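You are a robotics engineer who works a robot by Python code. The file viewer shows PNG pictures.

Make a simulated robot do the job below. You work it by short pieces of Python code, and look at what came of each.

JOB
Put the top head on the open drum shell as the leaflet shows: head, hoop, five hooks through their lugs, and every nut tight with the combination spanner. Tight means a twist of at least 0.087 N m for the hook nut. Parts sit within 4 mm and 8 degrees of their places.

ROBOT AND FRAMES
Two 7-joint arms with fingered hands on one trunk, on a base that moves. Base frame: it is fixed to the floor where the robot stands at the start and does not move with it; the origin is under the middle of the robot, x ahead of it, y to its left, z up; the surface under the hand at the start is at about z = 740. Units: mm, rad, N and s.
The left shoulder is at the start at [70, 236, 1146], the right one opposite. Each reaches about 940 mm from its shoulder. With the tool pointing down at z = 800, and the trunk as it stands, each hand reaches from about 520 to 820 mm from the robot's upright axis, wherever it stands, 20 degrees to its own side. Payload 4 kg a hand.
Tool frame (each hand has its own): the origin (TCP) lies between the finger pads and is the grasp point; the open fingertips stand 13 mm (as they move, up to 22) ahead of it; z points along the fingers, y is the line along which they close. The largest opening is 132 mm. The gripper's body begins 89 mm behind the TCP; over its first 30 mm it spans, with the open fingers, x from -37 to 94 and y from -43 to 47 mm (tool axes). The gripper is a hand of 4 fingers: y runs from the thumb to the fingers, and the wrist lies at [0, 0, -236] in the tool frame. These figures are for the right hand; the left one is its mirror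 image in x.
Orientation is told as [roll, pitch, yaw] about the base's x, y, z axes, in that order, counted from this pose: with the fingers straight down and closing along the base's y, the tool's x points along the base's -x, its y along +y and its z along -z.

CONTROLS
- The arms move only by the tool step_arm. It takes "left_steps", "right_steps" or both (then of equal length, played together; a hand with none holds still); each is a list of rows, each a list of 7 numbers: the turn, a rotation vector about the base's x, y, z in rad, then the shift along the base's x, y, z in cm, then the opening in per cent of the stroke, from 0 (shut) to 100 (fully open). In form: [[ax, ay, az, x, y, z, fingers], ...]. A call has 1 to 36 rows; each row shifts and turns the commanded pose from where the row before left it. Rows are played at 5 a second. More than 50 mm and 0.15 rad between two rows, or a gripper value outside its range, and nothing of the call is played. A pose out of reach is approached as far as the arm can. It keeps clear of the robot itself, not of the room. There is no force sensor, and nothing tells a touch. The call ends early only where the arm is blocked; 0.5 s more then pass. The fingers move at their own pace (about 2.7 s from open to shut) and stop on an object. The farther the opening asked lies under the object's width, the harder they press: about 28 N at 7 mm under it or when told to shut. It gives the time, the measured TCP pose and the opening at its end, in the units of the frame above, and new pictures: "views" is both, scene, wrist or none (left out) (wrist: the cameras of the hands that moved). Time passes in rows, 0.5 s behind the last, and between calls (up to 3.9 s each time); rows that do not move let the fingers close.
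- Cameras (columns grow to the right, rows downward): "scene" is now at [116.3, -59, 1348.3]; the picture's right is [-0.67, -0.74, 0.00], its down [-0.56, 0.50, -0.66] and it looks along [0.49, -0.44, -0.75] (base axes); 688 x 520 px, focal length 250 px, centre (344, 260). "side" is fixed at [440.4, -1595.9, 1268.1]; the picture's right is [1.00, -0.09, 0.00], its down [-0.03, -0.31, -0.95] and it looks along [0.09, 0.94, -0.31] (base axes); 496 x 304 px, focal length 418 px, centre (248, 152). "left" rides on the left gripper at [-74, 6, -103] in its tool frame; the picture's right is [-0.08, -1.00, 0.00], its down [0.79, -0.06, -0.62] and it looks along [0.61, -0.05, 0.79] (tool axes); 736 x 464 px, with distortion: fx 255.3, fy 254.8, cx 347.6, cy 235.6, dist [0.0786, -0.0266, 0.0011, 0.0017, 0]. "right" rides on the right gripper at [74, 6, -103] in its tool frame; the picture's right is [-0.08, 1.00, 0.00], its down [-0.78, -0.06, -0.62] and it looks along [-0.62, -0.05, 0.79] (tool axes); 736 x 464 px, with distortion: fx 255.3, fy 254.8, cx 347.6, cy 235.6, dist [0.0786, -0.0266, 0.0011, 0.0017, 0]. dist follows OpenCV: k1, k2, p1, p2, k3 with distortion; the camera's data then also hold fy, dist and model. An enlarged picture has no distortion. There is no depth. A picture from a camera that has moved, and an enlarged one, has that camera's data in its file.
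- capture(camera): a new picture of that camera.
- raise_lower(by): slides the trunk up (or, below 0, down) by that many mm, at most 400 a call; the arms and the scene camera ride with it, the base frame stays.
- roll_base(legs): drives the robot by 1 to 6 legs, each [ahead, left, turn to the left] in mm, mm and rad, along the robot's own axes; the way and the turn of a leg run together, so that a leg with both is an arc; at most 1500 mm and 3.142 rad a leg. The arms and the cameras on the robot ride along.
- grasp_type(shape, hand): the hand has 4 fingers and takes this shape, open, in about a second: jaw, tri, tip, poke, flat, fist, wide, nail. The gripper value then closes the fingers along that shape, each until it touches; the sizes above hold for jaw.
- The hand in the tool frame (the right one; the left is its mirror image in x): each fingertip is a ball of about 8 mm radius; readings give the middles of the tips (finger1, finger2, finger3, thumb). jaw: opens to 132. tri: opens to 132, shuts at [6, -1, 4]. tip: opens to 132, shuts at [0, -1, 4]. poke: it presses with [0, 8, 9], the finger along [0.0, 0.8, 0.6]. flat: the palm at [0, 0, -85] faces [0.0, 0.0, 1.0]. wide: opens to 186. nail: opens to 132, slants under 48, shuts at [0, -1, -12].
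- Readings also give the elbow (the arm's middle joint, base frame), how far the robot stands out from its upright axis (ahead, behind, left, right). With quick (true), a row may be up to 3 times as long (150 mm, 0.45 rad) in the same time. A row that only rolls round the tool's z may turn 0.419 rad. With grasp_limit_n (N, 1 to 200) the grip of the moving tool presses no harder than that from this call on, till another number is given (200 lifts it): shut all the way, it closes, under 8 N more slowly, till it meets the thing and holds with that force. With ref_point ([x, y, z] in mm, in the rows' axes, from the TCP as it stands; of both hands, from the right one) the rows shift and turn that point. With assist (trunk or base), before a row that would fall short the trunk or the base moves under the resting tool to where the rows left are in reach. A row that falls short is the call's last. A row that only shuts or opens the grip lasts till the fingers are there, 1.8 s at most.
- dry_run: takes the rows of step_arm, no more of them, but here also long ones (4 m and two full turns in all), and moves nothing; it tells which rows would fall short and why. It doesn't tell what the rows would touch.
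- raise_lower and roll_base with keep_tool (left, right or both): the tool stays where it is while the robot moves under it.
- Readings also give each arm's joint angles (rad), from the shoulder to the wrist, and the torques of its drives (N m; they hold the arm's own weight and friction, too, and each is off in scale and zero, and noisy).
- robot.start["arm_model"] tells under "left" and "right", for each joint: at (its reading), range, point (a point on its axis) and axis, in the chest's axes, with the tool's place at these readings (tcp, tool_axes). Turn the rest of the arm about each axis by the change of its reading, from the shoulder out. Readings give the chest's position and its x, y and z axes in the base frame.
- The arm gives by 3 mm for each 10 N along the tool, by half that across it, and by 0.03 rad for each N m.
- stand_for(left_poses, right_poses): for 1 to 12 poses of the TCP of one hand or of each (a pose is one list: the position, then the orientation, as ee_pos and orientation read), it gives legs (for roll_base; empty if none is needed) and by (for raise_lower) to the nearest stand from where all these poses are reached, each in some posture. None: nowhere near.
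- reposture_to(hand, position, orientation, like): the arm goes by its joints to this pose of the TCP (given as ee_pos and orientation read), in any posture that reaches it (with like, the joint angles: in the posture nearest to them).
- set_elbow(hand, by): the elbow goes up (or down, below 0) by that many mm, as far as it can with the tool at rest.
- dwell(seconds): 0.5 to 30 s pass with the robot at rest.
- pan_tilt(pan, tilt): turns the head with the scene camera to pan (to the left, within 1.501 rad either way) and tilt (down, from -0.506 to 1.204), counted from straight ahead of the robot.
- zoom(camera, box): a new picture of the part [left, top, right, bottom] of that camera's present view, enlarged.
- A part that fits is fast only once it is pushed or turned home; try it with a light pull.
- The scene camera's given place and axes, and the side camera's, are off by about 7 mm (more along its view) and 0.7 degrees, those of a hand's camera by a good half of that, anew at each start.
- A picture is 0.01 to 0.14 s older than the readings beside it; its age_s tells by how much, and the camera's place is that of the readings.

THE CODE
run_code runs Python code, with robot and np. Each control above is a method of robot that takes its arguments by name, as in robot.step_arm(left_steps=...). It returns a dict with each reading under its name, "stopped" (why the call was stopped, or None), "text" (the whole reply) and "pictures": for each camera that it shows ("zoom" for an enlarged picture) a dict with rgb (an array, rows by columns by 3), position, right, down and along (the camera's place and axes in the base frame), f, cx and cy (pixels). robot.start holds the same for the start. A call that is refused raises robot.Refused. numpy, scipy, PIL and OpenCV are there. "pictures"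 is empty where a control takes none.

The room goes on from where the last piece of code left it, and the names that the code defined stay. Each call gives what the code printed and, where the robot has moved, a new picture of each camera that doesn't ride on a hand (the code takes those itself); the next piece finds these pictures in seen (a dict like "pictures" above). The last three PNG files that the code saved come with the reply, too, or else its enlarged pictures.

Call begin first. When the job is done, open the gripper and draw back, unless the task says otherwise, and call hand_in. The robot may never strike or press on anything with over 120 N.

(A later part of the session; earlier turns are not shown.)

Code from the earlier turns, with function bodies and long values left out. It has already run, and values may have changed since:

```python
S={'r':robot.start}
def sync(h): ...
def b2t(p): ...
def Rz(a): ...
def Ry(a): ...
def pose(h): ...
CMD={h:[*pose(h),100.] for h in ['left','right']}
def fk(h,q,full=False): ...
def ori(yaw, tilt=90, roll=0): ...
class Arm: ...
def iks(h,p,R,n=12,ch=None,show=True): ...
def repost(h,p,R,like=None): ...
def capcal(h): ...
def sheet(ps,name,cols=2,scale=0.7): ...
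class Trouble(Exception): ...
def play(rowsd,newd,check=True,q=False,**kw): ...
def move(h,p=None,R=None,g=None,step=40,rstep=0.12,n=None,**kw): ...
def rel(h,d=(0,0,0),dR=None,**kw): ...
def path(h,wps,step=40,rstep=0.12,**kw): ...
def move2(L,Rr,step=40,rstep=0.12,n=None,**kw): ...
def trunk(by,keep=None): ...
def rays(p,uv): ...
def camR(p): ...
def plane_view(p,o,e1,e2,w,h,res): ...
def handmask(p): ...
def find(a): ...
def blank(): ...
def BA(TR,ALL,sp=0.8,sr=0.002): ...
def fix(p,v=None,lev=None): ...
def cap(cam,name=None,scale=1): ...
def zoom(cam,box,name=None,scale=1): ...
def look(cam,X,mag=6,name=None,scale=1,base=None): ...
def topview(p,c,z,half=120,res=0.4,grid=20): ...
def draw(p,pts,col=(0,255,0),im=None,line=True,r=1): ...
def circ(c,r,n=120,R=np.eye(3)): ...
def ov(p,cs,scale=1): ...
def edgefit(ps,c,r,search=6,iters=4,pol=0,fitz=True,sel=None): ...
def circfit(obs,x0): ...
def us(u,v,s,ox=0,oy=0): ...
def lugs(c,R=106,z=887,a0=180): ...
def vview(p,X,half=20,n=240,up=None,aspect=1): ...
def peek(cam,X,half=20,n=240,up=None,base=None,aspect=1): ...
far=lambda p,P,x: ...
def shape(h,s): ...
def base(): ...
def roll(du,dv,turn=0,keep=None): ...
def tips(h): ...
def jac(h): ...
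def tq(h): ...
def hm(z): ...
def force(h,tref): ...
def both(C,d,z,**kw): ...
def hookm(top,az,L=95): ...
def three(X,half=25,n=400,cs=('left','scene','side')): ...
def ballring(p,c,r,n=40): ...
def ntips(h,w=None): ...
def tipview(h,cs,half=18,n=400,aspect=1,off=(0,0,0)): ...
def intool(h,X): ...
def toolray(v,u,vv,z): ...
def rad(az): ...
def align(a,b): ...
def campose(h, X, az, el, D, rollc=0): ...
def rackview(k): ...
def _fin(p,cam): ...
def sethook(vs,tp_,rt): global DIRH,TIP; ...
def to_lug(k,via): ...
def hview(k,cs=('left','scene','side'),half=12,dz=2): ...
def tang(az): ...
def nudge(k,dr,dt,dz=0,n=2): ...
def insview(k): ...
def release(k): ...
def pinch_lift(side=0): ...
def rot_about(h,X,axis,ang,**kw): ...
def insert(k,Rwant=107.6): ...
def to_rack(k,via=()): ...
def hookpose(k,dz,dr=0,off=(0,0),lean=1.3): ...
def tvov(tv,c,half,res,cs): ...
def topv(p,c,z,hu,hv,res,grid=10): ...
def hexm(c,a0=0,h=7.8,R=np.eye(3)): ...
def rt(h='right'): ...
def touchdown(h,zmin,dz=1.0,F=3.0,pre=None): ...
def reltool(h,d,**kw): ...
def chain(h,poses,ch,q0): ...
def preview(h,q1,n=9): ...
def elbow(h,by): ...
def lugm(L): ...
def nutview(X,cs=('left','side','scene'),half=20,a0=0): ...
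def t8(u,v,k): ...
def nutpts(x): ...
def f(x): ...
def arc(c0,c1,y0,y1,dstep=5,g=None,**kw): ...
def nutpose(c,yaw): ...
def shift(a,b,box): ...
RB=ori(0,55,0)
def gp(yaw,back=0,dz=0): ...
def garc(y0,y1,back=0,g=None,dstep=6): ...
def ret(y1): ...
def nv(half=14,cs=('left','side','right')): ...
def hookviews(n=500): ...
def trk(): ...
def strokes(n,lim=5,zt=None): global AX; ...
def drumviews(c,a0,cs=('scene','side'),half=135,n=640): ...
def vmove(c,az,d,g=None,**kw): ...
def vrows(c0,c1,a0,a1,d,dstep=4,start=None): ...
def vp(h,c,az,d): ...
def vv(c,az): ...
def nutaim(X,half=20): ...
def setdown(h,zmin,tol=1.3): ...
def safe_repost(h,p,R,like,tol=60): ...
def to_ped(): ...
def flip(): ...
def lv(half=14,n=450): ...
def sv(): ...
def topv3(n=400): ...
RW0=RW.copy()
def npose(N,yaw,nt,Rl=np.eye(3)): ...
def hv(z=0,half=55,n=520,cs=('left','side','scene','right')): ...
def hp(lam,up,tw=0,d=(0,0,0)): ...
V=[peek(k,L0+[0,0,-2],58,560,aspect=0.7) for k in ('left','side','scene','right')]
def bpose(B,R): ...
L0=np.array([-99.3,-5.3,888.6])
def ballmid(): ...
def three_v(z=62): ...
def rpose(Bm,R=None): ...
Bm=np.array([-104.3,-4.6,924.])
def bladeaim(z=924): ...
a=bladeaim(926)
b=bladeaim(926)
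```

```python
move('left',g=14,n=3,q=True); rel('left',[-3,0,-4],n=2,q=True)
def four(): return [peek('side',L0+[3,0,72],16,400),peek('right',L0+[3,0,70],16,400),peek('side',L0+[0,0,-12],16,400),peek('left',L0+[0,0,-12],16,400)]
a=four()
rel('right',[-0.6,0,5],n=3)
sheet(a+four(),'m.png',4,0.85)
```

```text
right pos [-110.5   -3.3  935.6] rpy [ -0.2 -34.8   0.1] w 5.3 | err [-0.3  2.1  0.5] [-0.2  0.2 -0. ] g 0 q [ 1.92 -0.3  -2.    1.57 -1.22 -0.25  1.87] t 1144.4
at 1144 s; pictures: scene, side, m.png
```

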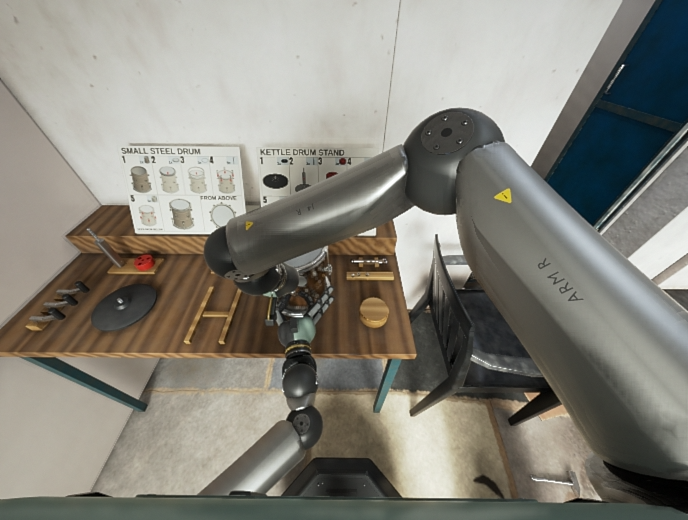

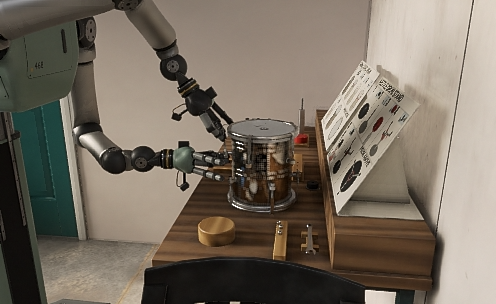

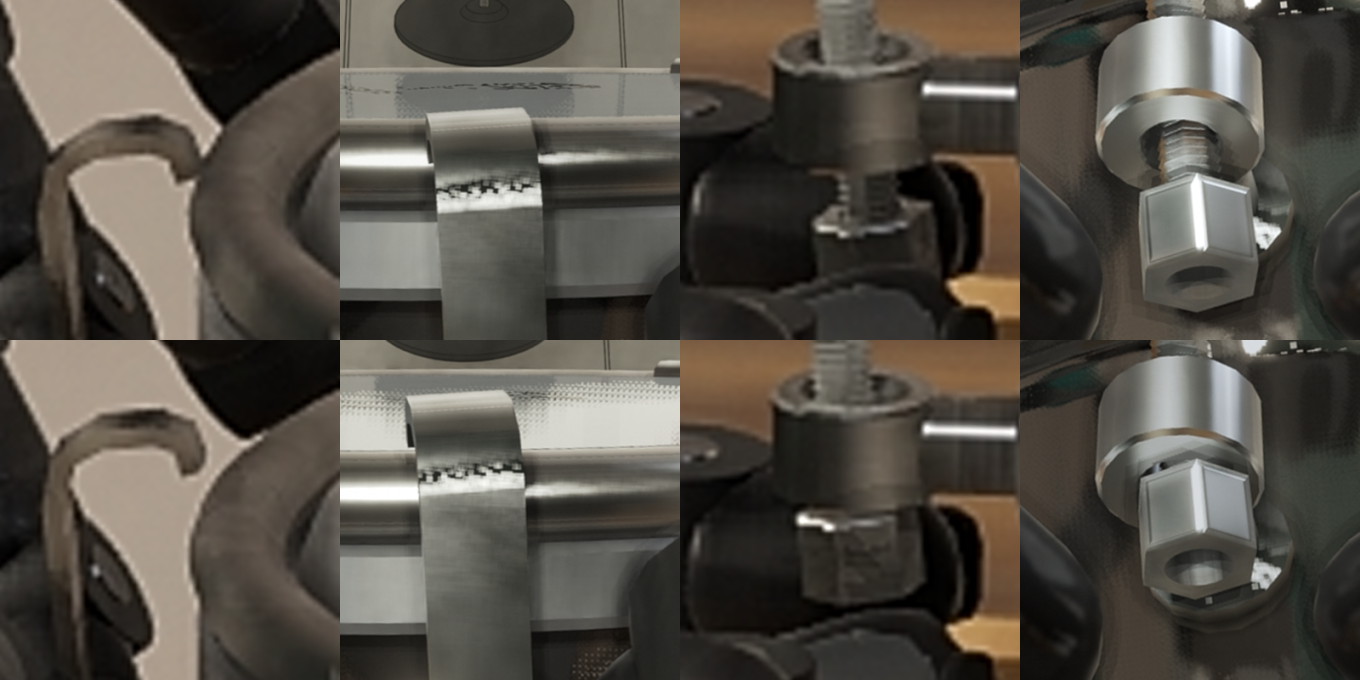

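```python
rel('right',[0,-0.6,0.6],n=1,q=True)
Bc=CMD['right'][0]+CMD['right'][1]@np.array([0,-1,4.4])
move('right',*rpose(Bc+[5.2,-0.8,0.4],Ry(4)@RB),n=5)
sheet(four(),'m.png',4,0.85)
```

```text
right pos [-105.6   -7.   937.2] rpy [ -0.3 -31.2   0.3] w 5.0 | err [-0.8 -0.2  0.9] [-0.3 -0.2  0.1] g 0 q [ 1.91 -0.27 -1.98  1.52 -1.21 -0.18  1.8 ] t 1146.3
at 1146 s; pictures: scene, side, m.png
```

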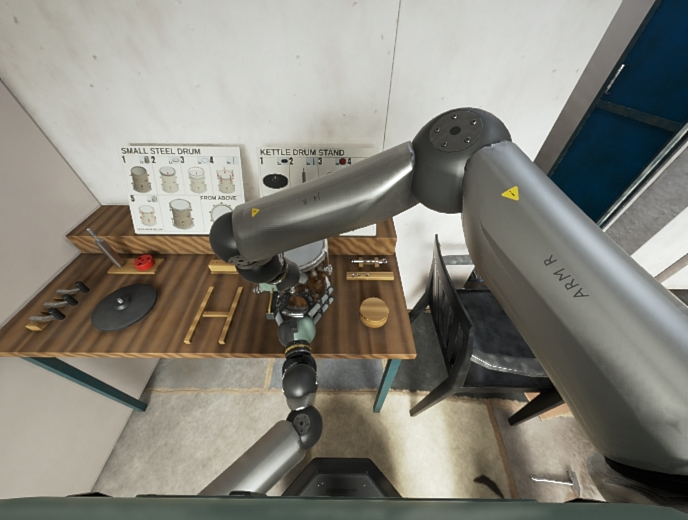

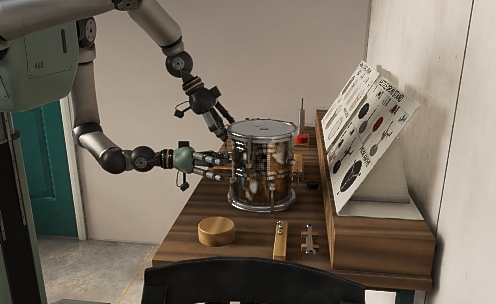

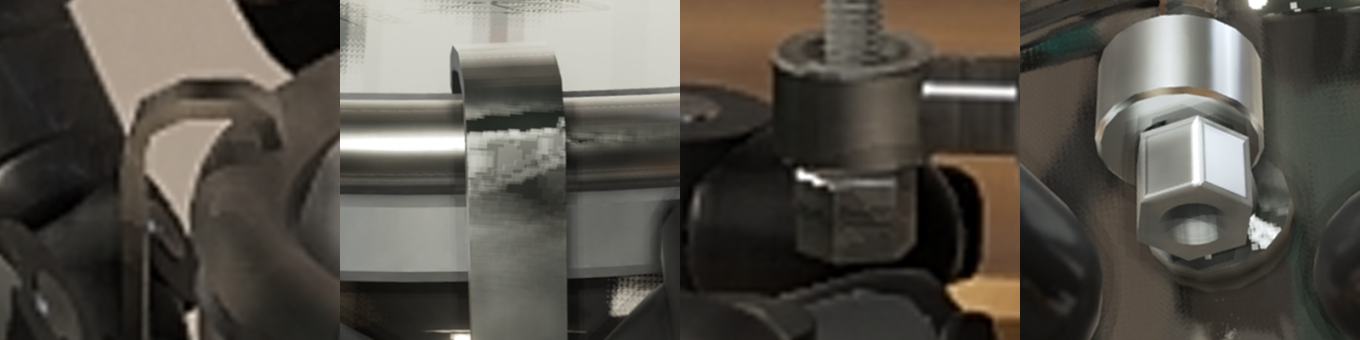

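```python
rel('right',[1.4,0,0],n=2,q=True); rel('right',[0,0,-3.8],n=3); a=four()
move('right',g=10,n=3)
sheet(a+four(),'m.png',4,0.85); sheet(hookviews(),'hk.png',3,1)
```

```text
right pos [-103.9   -6.   933.1] rpy [ -0.3 -31.2   0.3] w 4.8 | err [-0.5  0.8  0.6] [-0.3 -0.2  0.1] g 0 q [ 1.91 -0.28 -2.    1.52 -1.19 -0.18  1.8 ] t 1147.9
right pos [-104.    -5.9  932.8] rpy [ -0.3 -31.2   0.3] w 11.5 | err [-0.6  0.9  0.3] [-0.3 -0.2  0.1] g 10 q [ 1.91 -0.28 -2.    1.52 -1.19 -0.18  1.8 ] t 1149.8
at 1150 s; pictures: scene, side, m.png, hk.png
```

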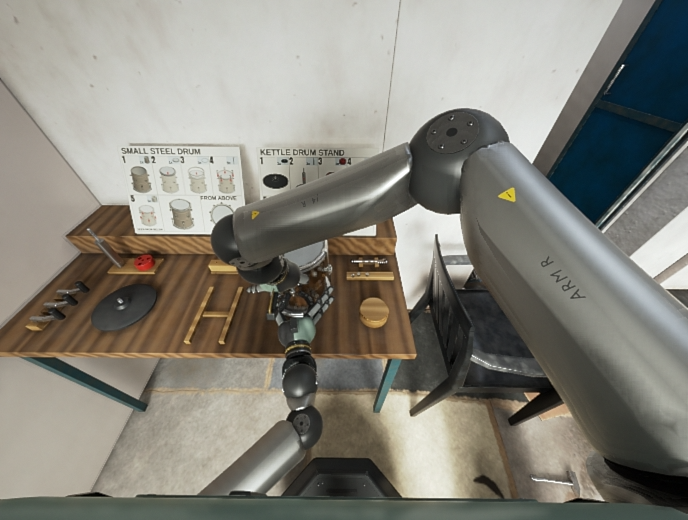

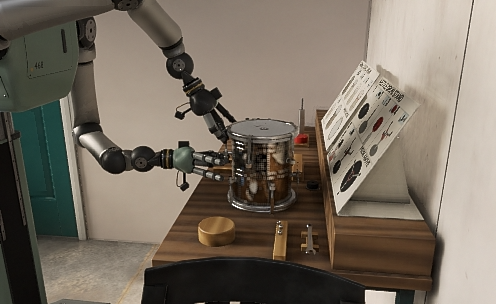

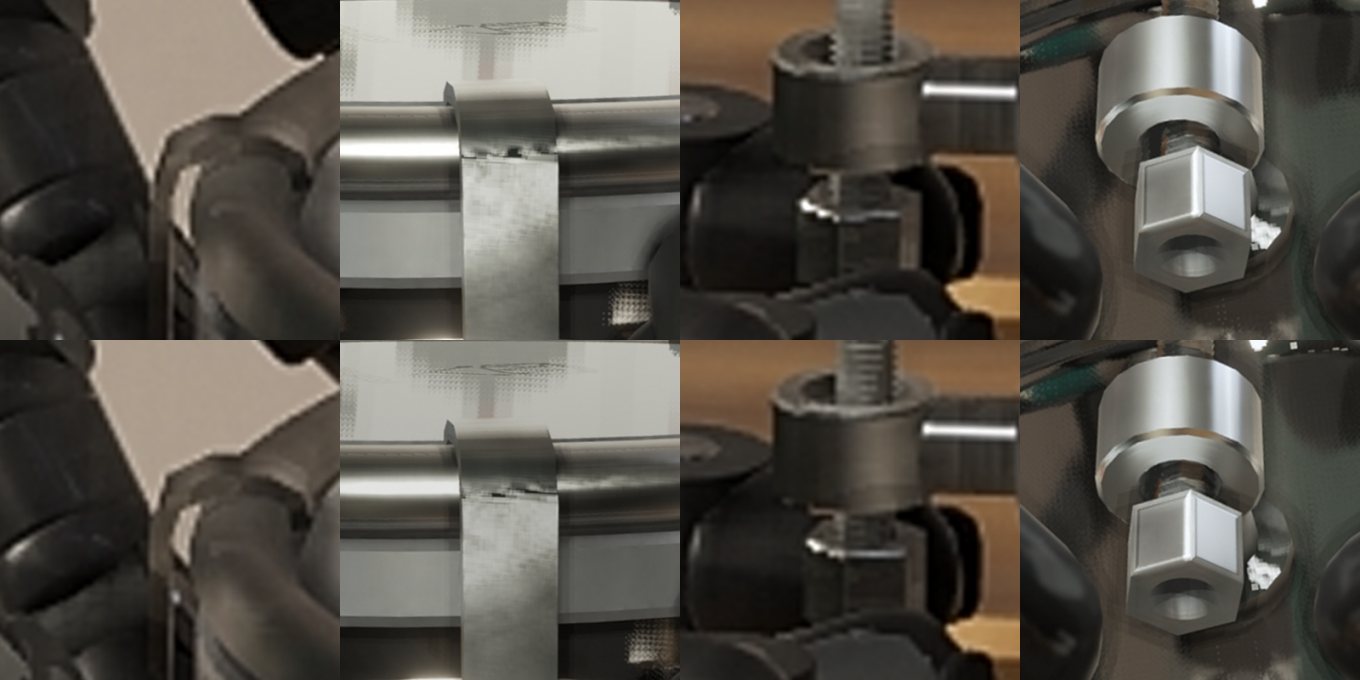

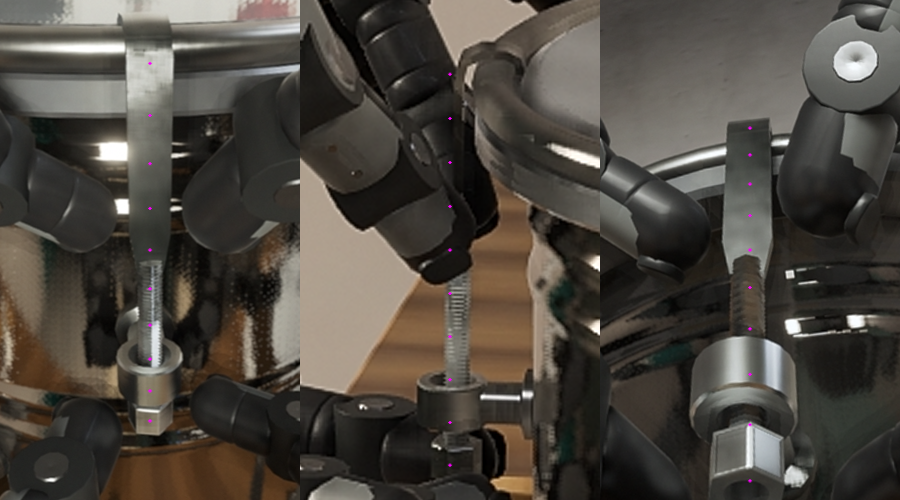

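```python
RW=RW0.copy(); AX=np.array([-101.3,-5.2,869.3]); Y0,Y1=-19,25
rel('right',[1.0,0,0],n=1,q=True)
path('left',[(*gp(5,10),14,3),(*gp(Y0,6),14,4),(*gp(Y0,1.5),12,1),(*gp(Y0),12,1),(None,None,12,1)])
a=nv(); strokes(1); sheet(a+nv(),'m.png',3,0.9)
```

```text
left pos [-104.5   -6.6  870.2] rpy [-177.4   85.9  -16.7] w 15.2 | err [ 1.2 -1.6  1.4] [ 0.1 -0.2 -0.3] g 12 q [-0.08  0.68 -0.81  1.91  0.6   0.06 -1.13] t 1152.4
6.6(870.2 869.9) [-101.3   -5.2  869.3]
at 1159 s; pictures: scene, side, m.png
```

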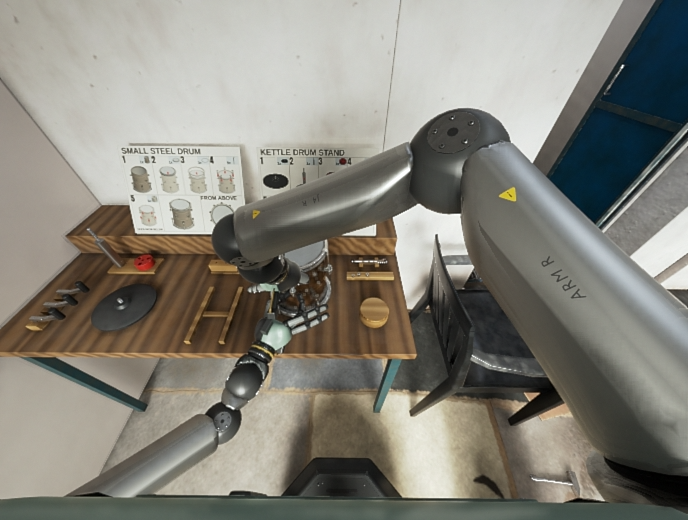

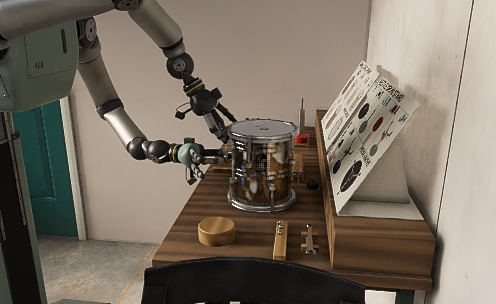

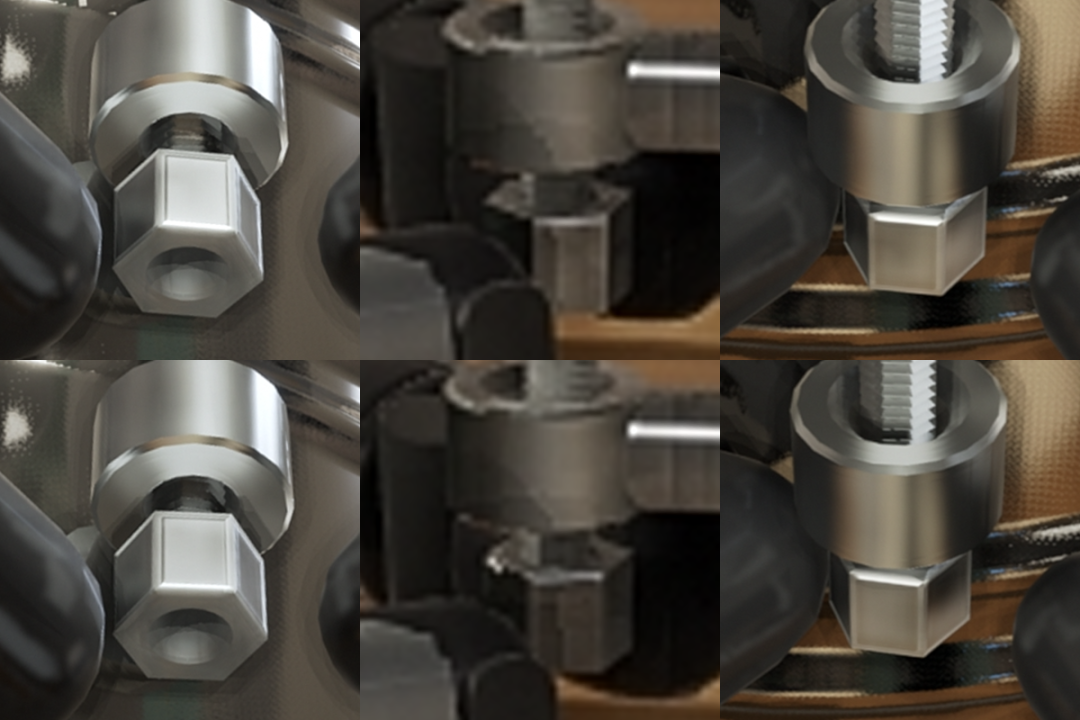

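```python
strokes(12,zt=870.0)
sheet(nv(),'m.png',3,0.9); sheet(hookviews(400),'hk.png',3,1)
```

```text
5.3(870.5 870.3) 7.4(869.6 869.2) 6.1(869.2 868.5) 7.1(869.2 868.7) 4.8(869.6 869.6) 4.8(868.9 870.4) 6.2(870.0 868.8) 5.9(870.4 871.4) 7.8(869.5 871.0) 5.0(869.1 868.7) 7.0(869.5 869.4) 5.1(869.0 869.4) [-101.3   -5.2  876.2]
at 1242 s; pictures: scene, side, m.png, hk.png
```

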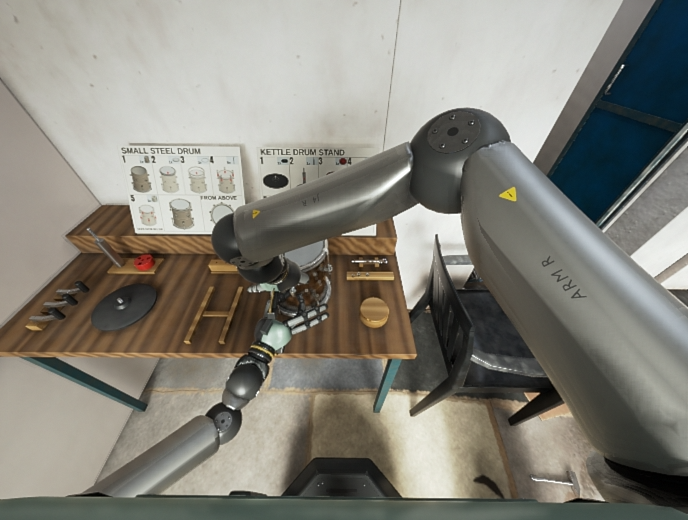

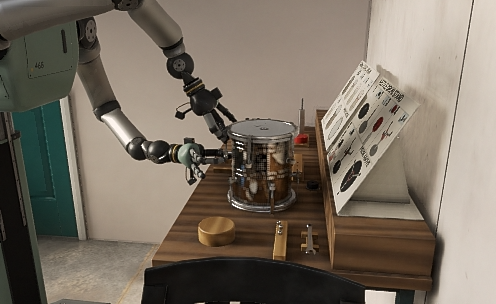

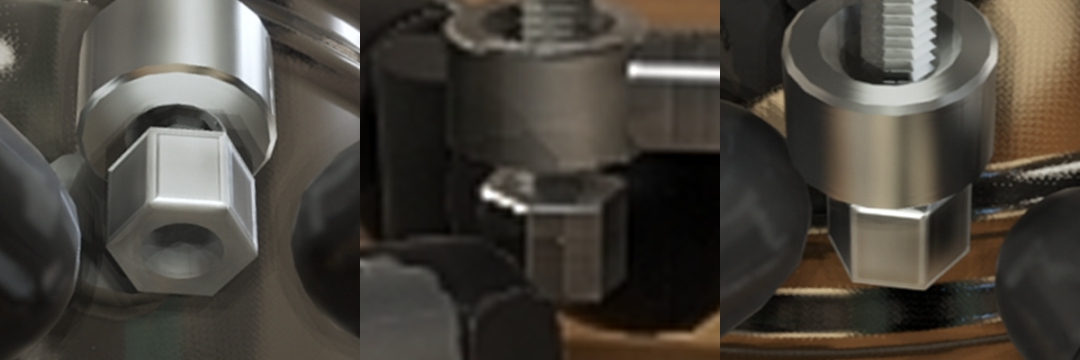

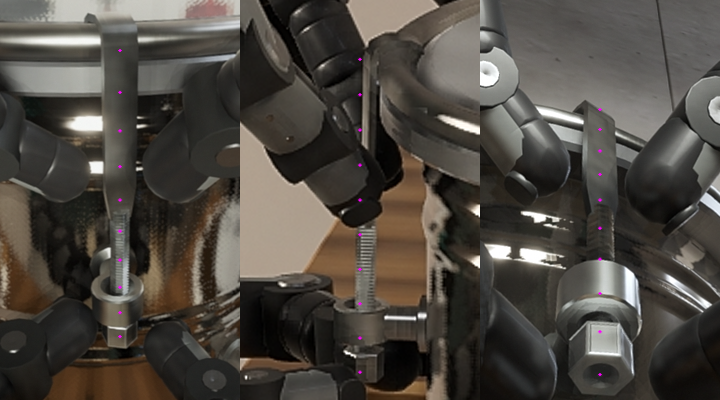

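```python
def strokes(n,T0,lim=5,dz=0.0):
    global AX
    T0=np.array(T0,float); out=[]
    for i in range(n):
        T0[2]=min(T0[2]+dz,871.4); e=T0-pose('left')[0]
        AX=AX+np.clip(0.5*e,-1.2,1.2)
        path('left',[(*gp(Y0),12,1),(None,None,0,1),(None,None,0,2)]+garc(Y0,Y1,0,0),q=True,check=(i==0),grasp_limit_n=lim); w=S['r']['left_grip_width']
        path('left',[(None,None,12,1),(None,None,12,1)]+ret(Y1),q=True,check=(i==0)); out.append((w,e))
        if w<2.0: print('slipped'); break
    print([o[0] for o in out],'mean e',np.mean([o[1] for o in out],0).round(1),'AX',AX.round(1))
print(pose('left')[0])
T0=np.array([-104.6,-5.3,870.3])
strokes(16,T0,dz=0.06)
sheet(nv(),'m.png',3,0.9); sheet(hookviews(400),'hk.png',3,1)
```

```text
[-105.159   -4.315  868.8  ]
slipped
[4.9, 2.0, 1.1] mean e [ 0.3 -0.1  1.7] AX [-100.8   -5.4  878.6]
at 1263 s; pictures: scene, side, m.png, hk.png
```

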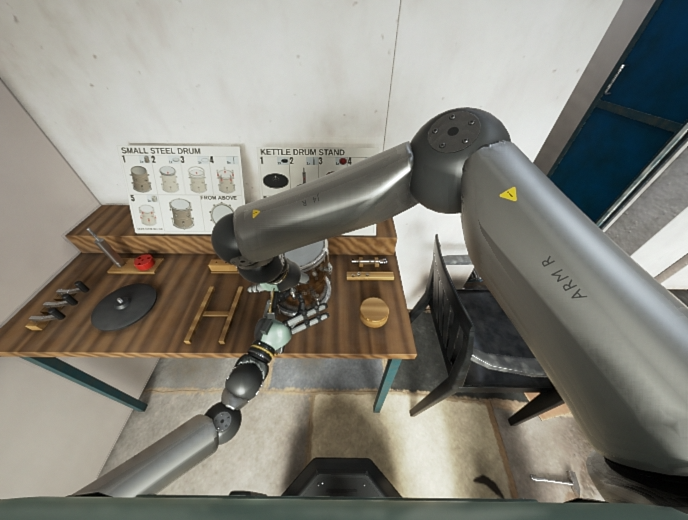

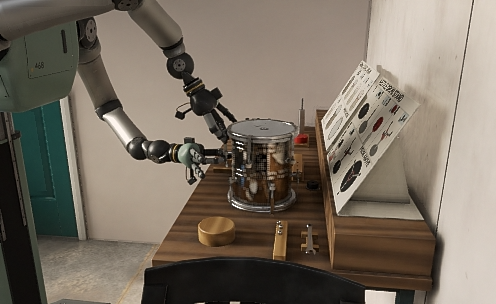

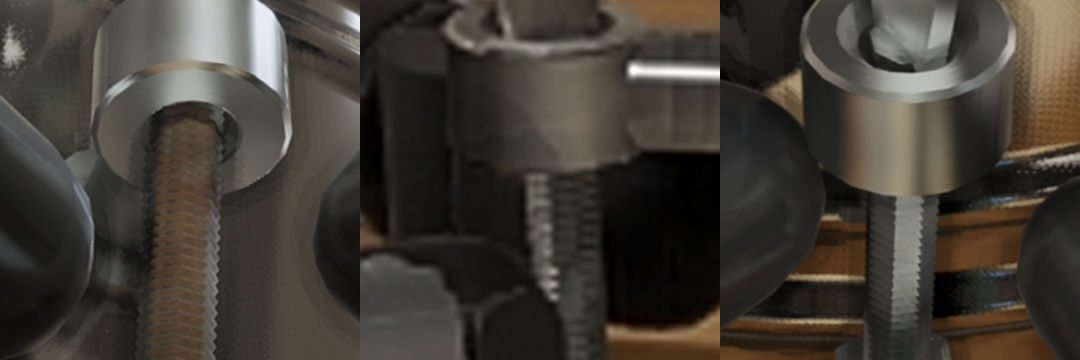

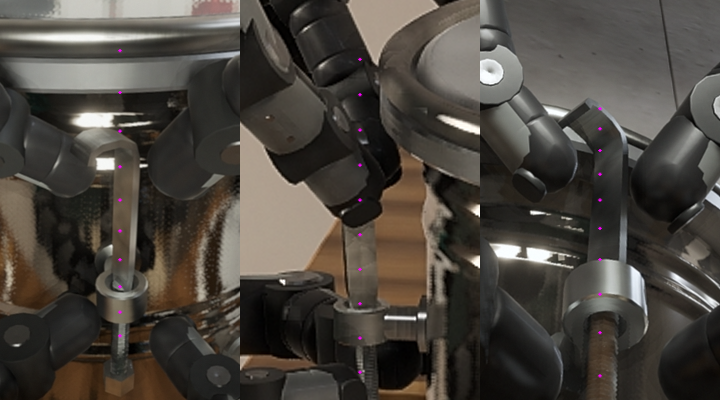

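```python
move('right',g=26,n=3,q=True); reltool('right',[0,0,-28],step=10,q=True)
reltool('left',[0,0,-20],step=10,q=True); sync('left')
RW5=Ry(10)@RW0
move('left',[-130,-4,852],Rz(0)@RW5,g=15,step=10,rstep=0.08)
Vh=V
V=[peek(k,np.array([-97.0,-2.7,886.6]),58,560,aspect=0.7) for k in ('left','side','right')]
sheet(V+[Vh[1]],'m.png',4,1)
A=[peek(k,[-99.5,-5.5,845],12,360) for k in ('left','side','right')]+[peek(k,L0+[3,0,46],16,360) for k in ('left','side','right')]
sheet(A,'m2.png',3,1)
```

```text
left pos [-129.6   -4.1  852.6] rpy [ -2.2  84.2 177.7] w 20.1 | err [ 0.4 -0.1  0.6] [ 0.2 -0.2 -0.1] g 15 q [-0.21  0.4  -0.79  2.    0.85 -0.19 -1.49] t 1268.0
at 1268 s; pictures: scene, side, m.png, m2.png
```

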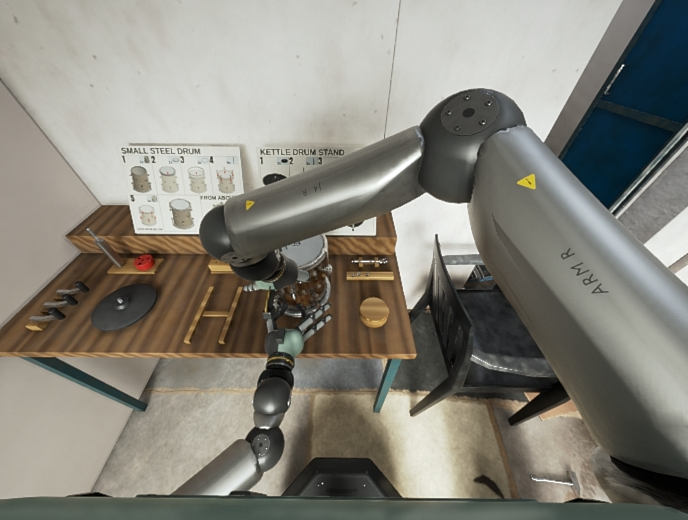

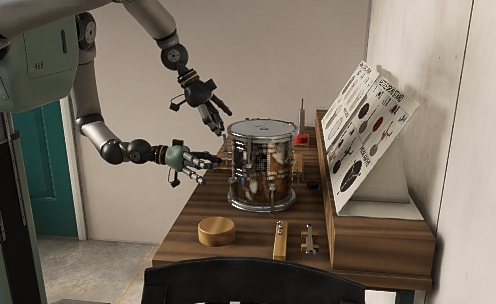

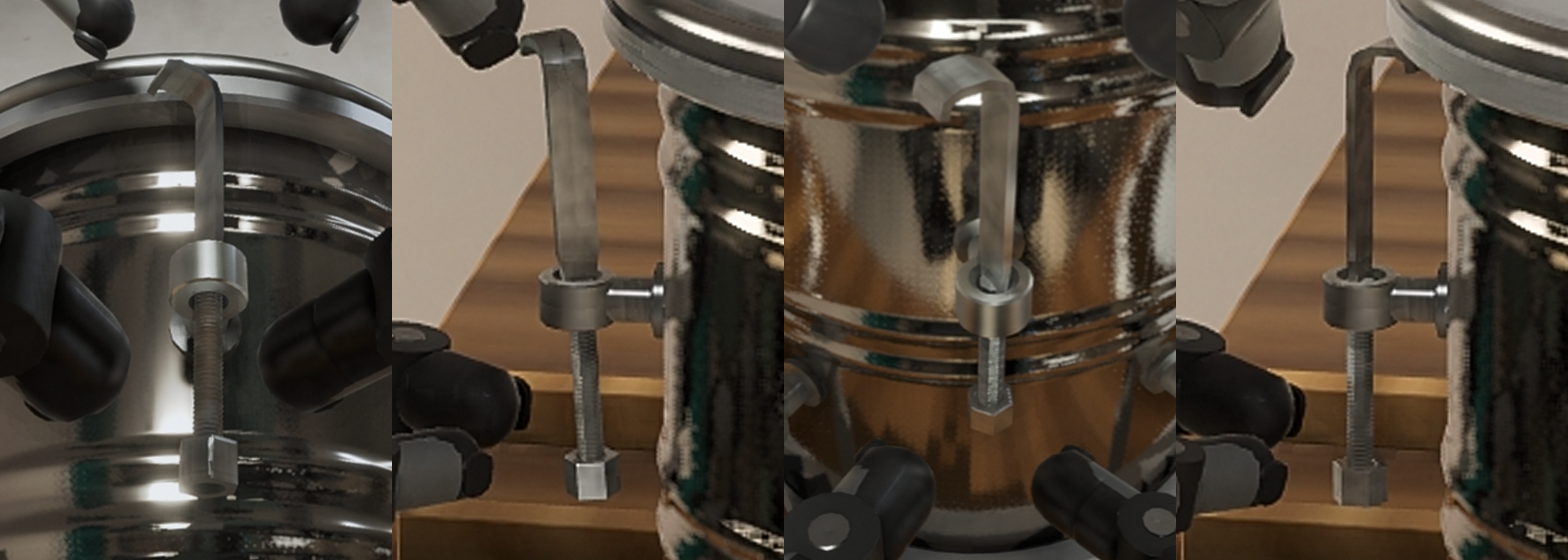

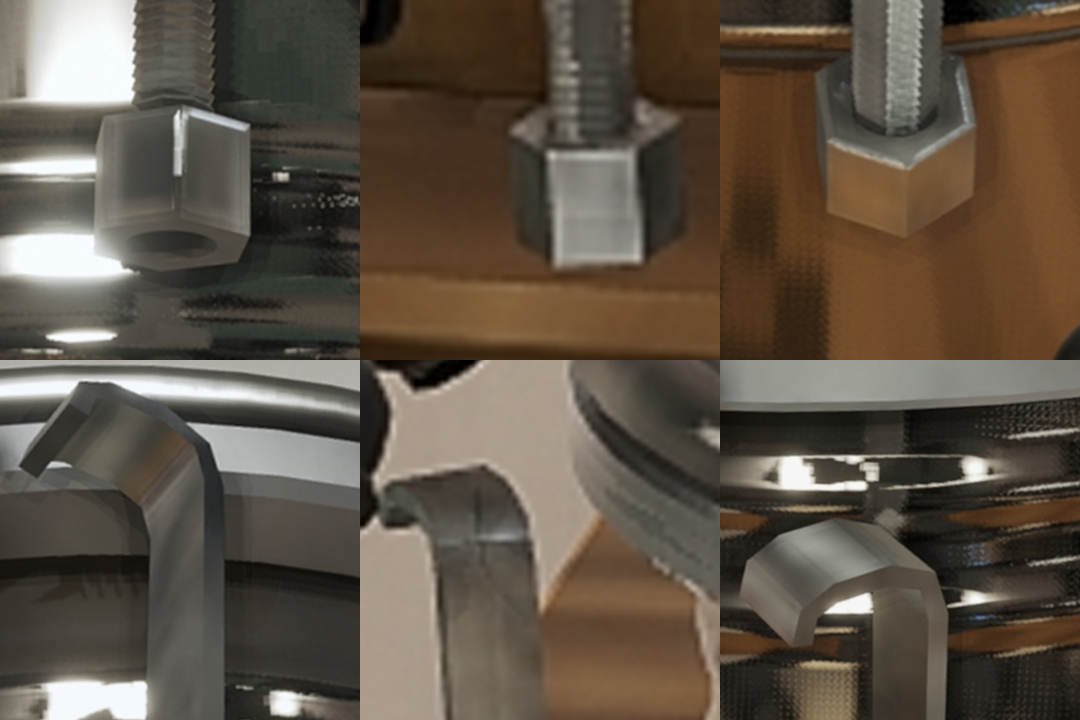

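```python
def barc(B0,B1,y0,y1,g,Rb,dstep=6):
    n=max(1,int(np.ceil(abs(y1-y0)/dstep))); return [(*bpose(np.array(B0)+(np.array(B1)-B0)*i/n,Rz(y0+(y1-y0)*i/n)@Rb),g,1) for i in range(1,n+1)]
B0=np.array([-97.3,-5.0,845.3]); B1=np.array([-100.3,-5.0,845.5])
path('left',[(*bpose(B0+[-12,0,2],Rz(7)@RW5),15),(*bpose(B0,Rz(7)@RW5),15,4)],step=10)
def hang(): return [ov(peek('left',[-99.5,-5.5,845],18,360),[ntips('left')]),ov(peek('side',[-99.5,-5.5,845],18,360),[ntips('left')]),peek('right',L0+[3,0,46],18,360)]
a=hang()
path('left',[(None,None,0,2),(None,None,0,2)]+barc(B0,B1,7,-24,0,RW5),grasp_limit_n=5)
move('left',g=14,n=2,q=True)
path('left',barc(B1+[-2,0,0],B1+[-2,0,0],-24,12,14,RW5)+[(*bpose(B1,Rz(12)@RW5),14,2)])
sheet(a+hang(),'m.png',3,1)
```

```text
left pos [-101.1   -5.9  845.9] rpy [   0.9   84.  -172. ] w 20.1 | err [0.4 0.9 0.1] [-0.1 -0.   0.1] g 15 q [-0.14  0.26 -0.78  1.89  0.93 -0.19 -1.55] t 1269.5
left pos [-105.1   -3.3  845.9] rpy [  1.4  84.1 157.5] w 7.2 | err [-0.3  1.  -0.1] [-0.2 -0.   0.2] g 0 q [-0.1   0.74 -0.73  1.96  0.39 -0.09 -1.06] t 1272.9
left pos [-104.    -6.5  846.8] rpy [  -0.2   84.  -168.3] w 17.8 | err [0.3 0.6 0.8] [ 0.   0.  -0.1] g 14 q [-0.14  0.18 -0.78  1.85  1.01 -0.15 -1.61] t 1276.8
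at 1277 s; pictures: scene, side, m.png
```

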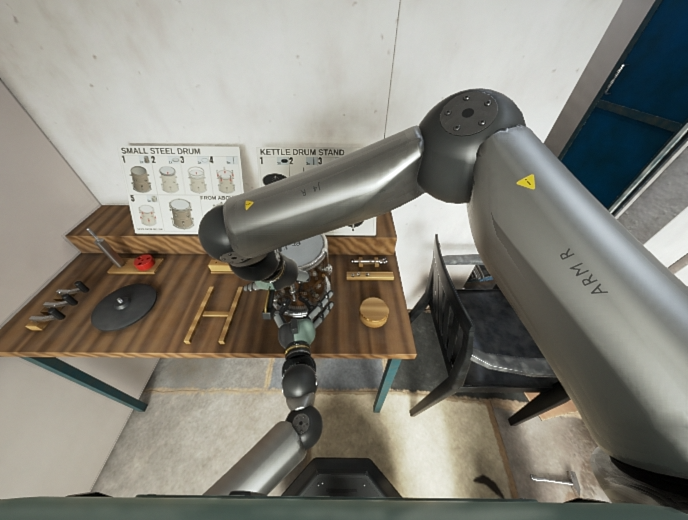

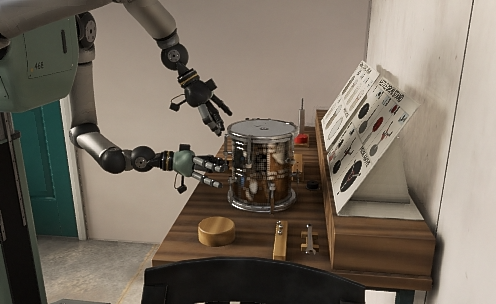

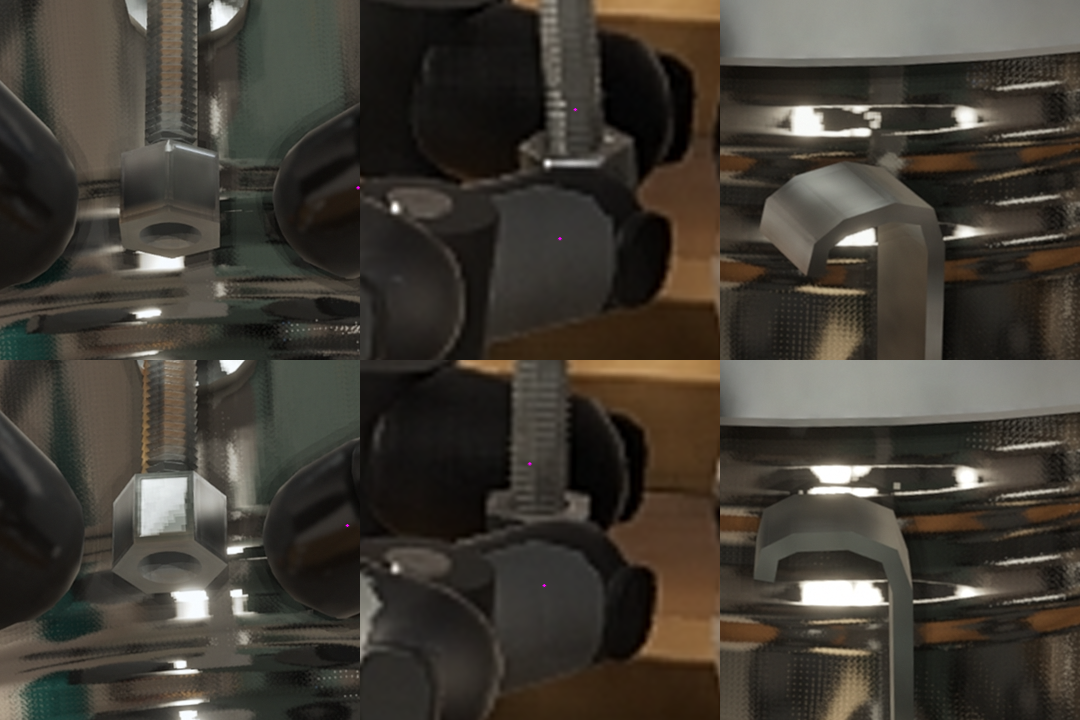

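```python
B1=np.array([-100.3,-4.6,844.3])
def bstroke(y0,y1,yn):
    path('left',[(*bpose(B1,Rz(y0)@RW5),14,1),(None,None,0,2),(None,None,0,2)]+barc(B1,B1,y0,y1,0,RW5),grasp_limit_n=5)
    move('left',g=14,n=2,q=True)
    path('left',barc(B1+[-2,0,0],B1+[-2,0,0],y1,yn,14,RW5)+[(*bpose(B1,Rz(yn)@RW5),14,2)],q=True)
bstroke(12,-24,12); a=hang()
path('left',[(None,None,0,2),(None,None,0,3)],grasp_limit_n=5)
sheet(a+hang(),'m.png',3,1)
```

```text
left pos [-105.    -3.2  845. ] rpy [  0.5  84.2 156.5] w 7.4 | err [-0.2  0.8  0.2] [-0.1 -0.2  0. ] g 0 q [-0.1   0.74 -0.73  1.96  0.39 -0.08 -1.06] t 1279.9
left pos [-104.    -7.   843.8] rpy [   0.5   83.8 -167.4] w 7.0 | err [ 0.3 -0.3 -1. ] [-0.1  0.2  0.1] g 0 q [-0.13  0.17 -0.78  1.84  1.02 -0.15 -1.61] t 1286.0
at 1286 s; pictures: scene, side, m.png
```

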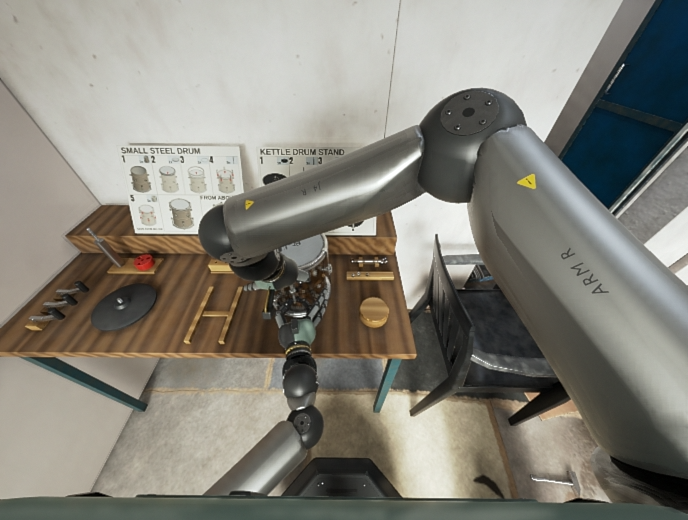

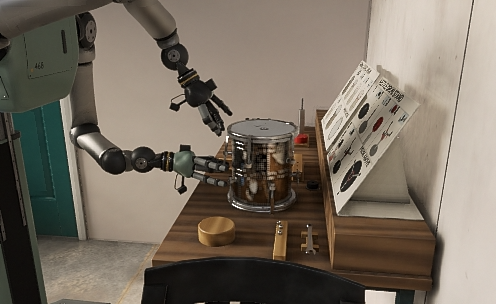

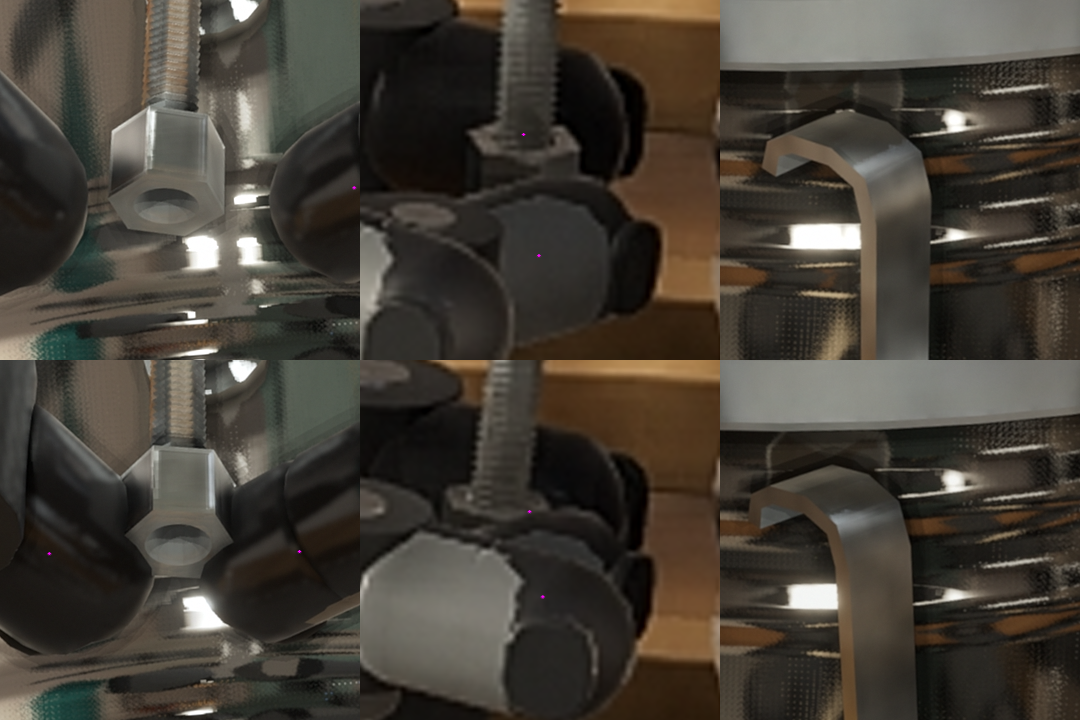

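```python
path('left',barc(B1,B1+[0.8,0,0],12,-26,0,RW5)); a=hang()
move('left',g=14,n=2,q=True)
sheet(a+hang(),'m.png',3,1)
```

```text
left pos [-103.7   -3.7  844.7] rpy [  0.6  84.2 154.8] w 6.0 | err [ 0.3  0.1 -0.1] [-0.2 -0.2  0.2] g 0 q [-0.08  0.77 -0.73  1.95  0.37 -0.07 -1.03] t 1288.0
at 1290 s; pictures: scene, side, m.png
```

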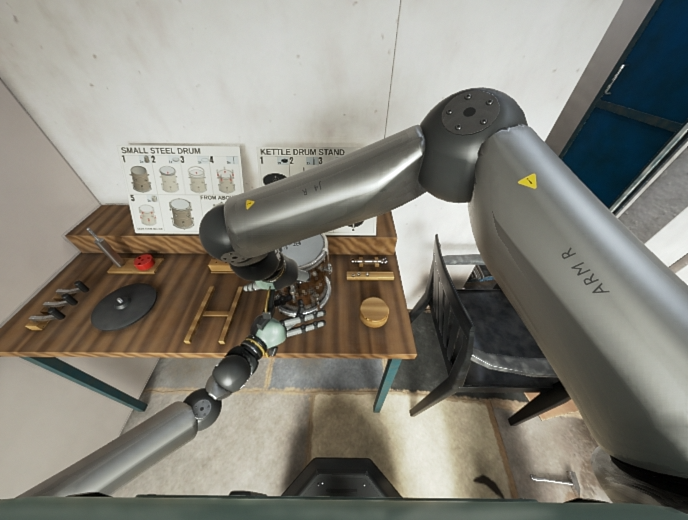

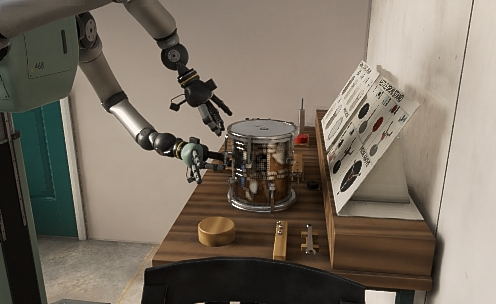

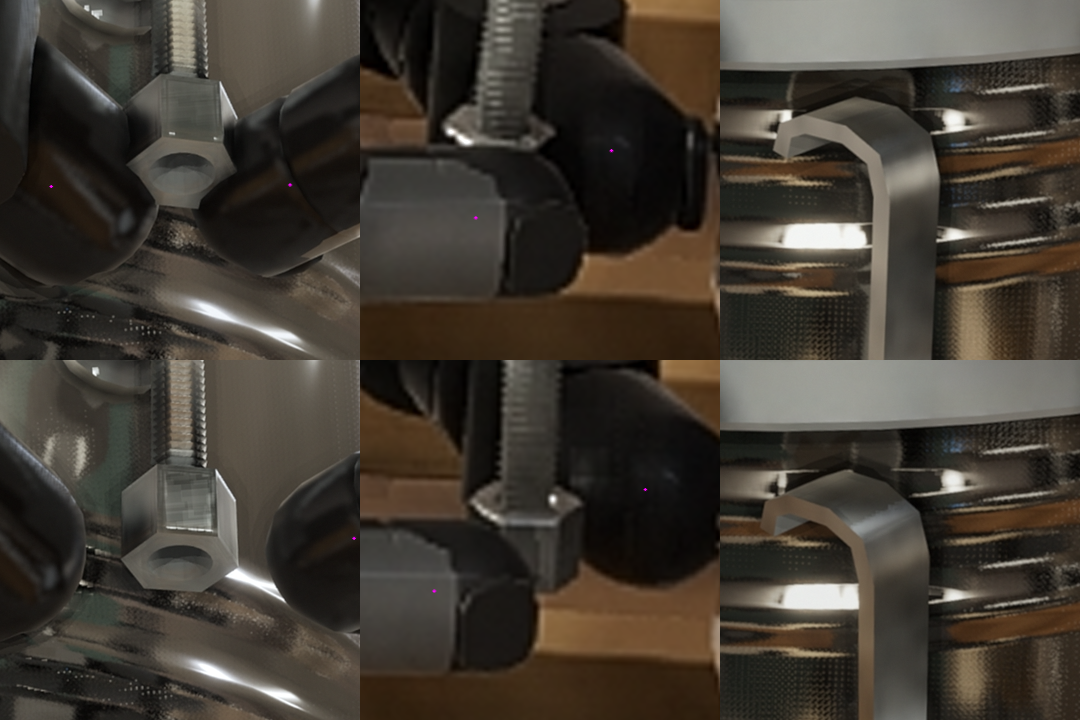

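```python
B1=np.array([-100.3,-5.0,844.3])
path('left',barc(B1+[-2,0,0],B1+[-2,0,0],-26,5,14,RW5)+[(*bpose(B1,Rz(5)@RW5),14,2)],q=True)
path('left',[(None,None,0,2),(None,None,0,2),(*bpose(B1+[1.5,0,1],Rz(5)@RW5),0,2)]+barc(B1+[1.5,0,1],B1+[1.5,0,1],5,-25,0,RW5),grasp_limit_n=5); a=hang()
move('left',g=14,n=2,q=True)
path('left',barc(B1+[-2,0,0],B1+[-2,0,0],-25,-10,14,RW5)+[(*bpose(B1,Rz(-10)@RW5),14,2)],q=True)
sheet(a+hang(),'m.png',3,1)
```

```text
left pos [-101.5   -5.3  846.4] rpy [  1.   84.3 156.2] w 0.0 | err [ 1.7 -1.1  0.6] [-0.2 -0.2  0.2] g 0 q [-0.09  0.75 -0.72  1.95  0.37 -0.08 -1.05] t 1294.7
at 1298 s; pictures: scene, side, m.png
```

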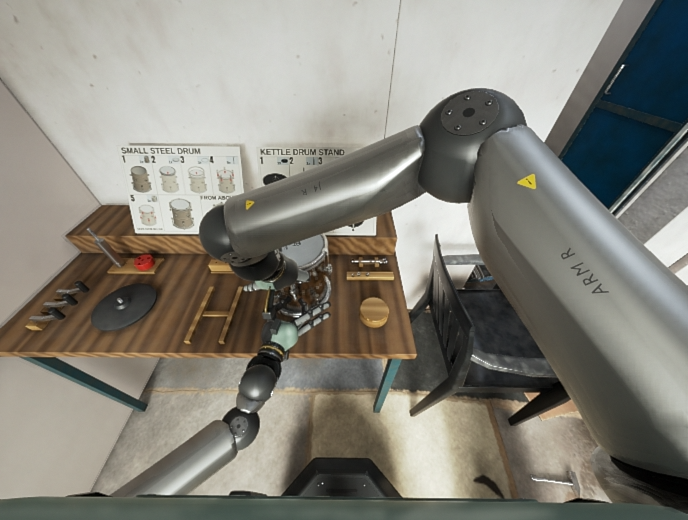

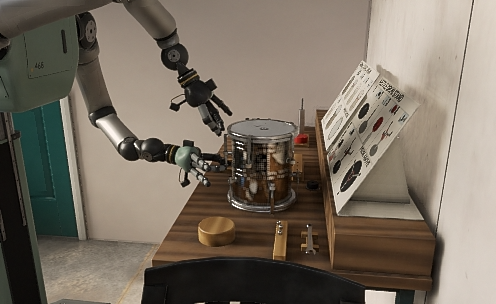

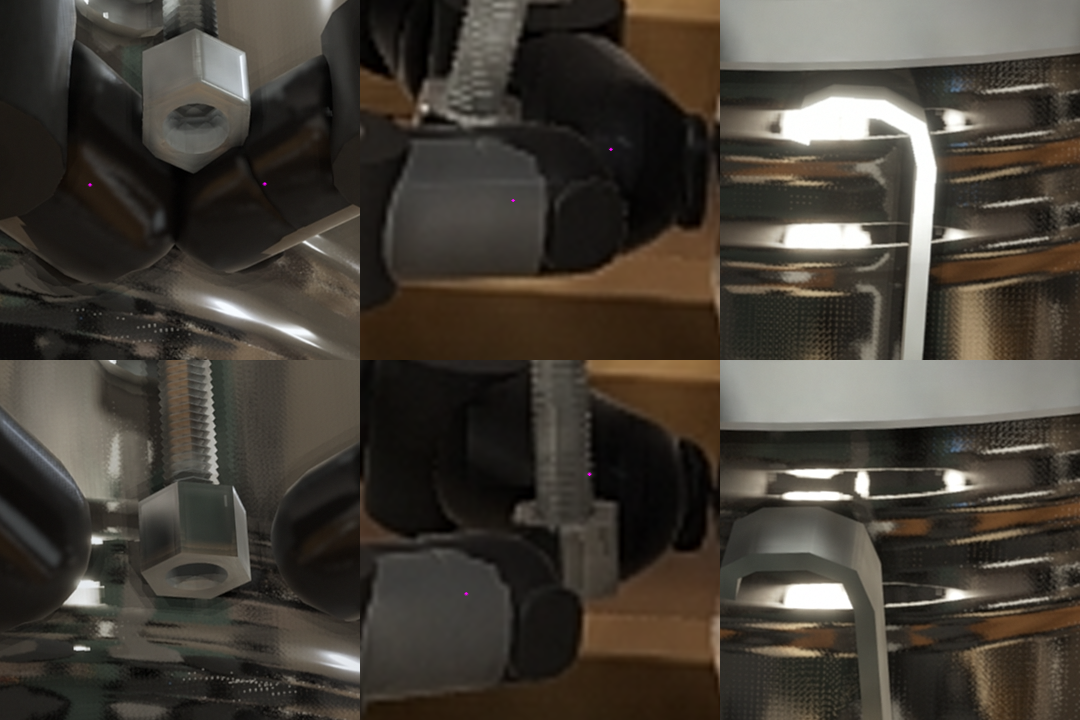

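```python
B1=np.array([-97.8,-5.6,844.3])
def hang(): return [ov(peek('left',[-98,-5.5,845],18,300),[ntips('left')]),ov(peek('side',[-98,-5.5,845],18,300),[ntips('left')]),peek('right',L0+[3,0,46],18,300),peek('side',L0+[3,0,46],18,300)]
path('left',barc(B1+[-3,0,0],B1+[-1,0,0],-10,13,14,RW5)+[(*bpose(B1,Rz(13)@RW5),14,2)],q=True)
path('left',[(None,None,0,2),(None,None,0,2)],grasp_limit_n=5); a=hang()
path('left',barc(B1,B1,13,-20,0,RW5)); b=hang()
sheet(a+b,'m.png',4,1)
```

```text
left pos [-101.9   -7.4  844.7] rpy [   0.7   83.9 -166. ] w 9.3 | err [-0.1  0.4 -0.1] [-0.1  0.   0.2] g 0 q [-0.13  0.15 -0.79  1.83  1.03 -0.15 -1.61] t 1301.2
left pos [-102.9   -5.1  844.7] rpy [  2.9  84.1 163.3] w 8.8 | err [-0.6  0.1 -0.1] [-0.3 -0.   0.4] g 0 q [-0.11  0.69 -0.74  1.96  0.47 -0.13 -1.12] t 1302.8
at 1303 s; pictures: scene, side, m.png
```

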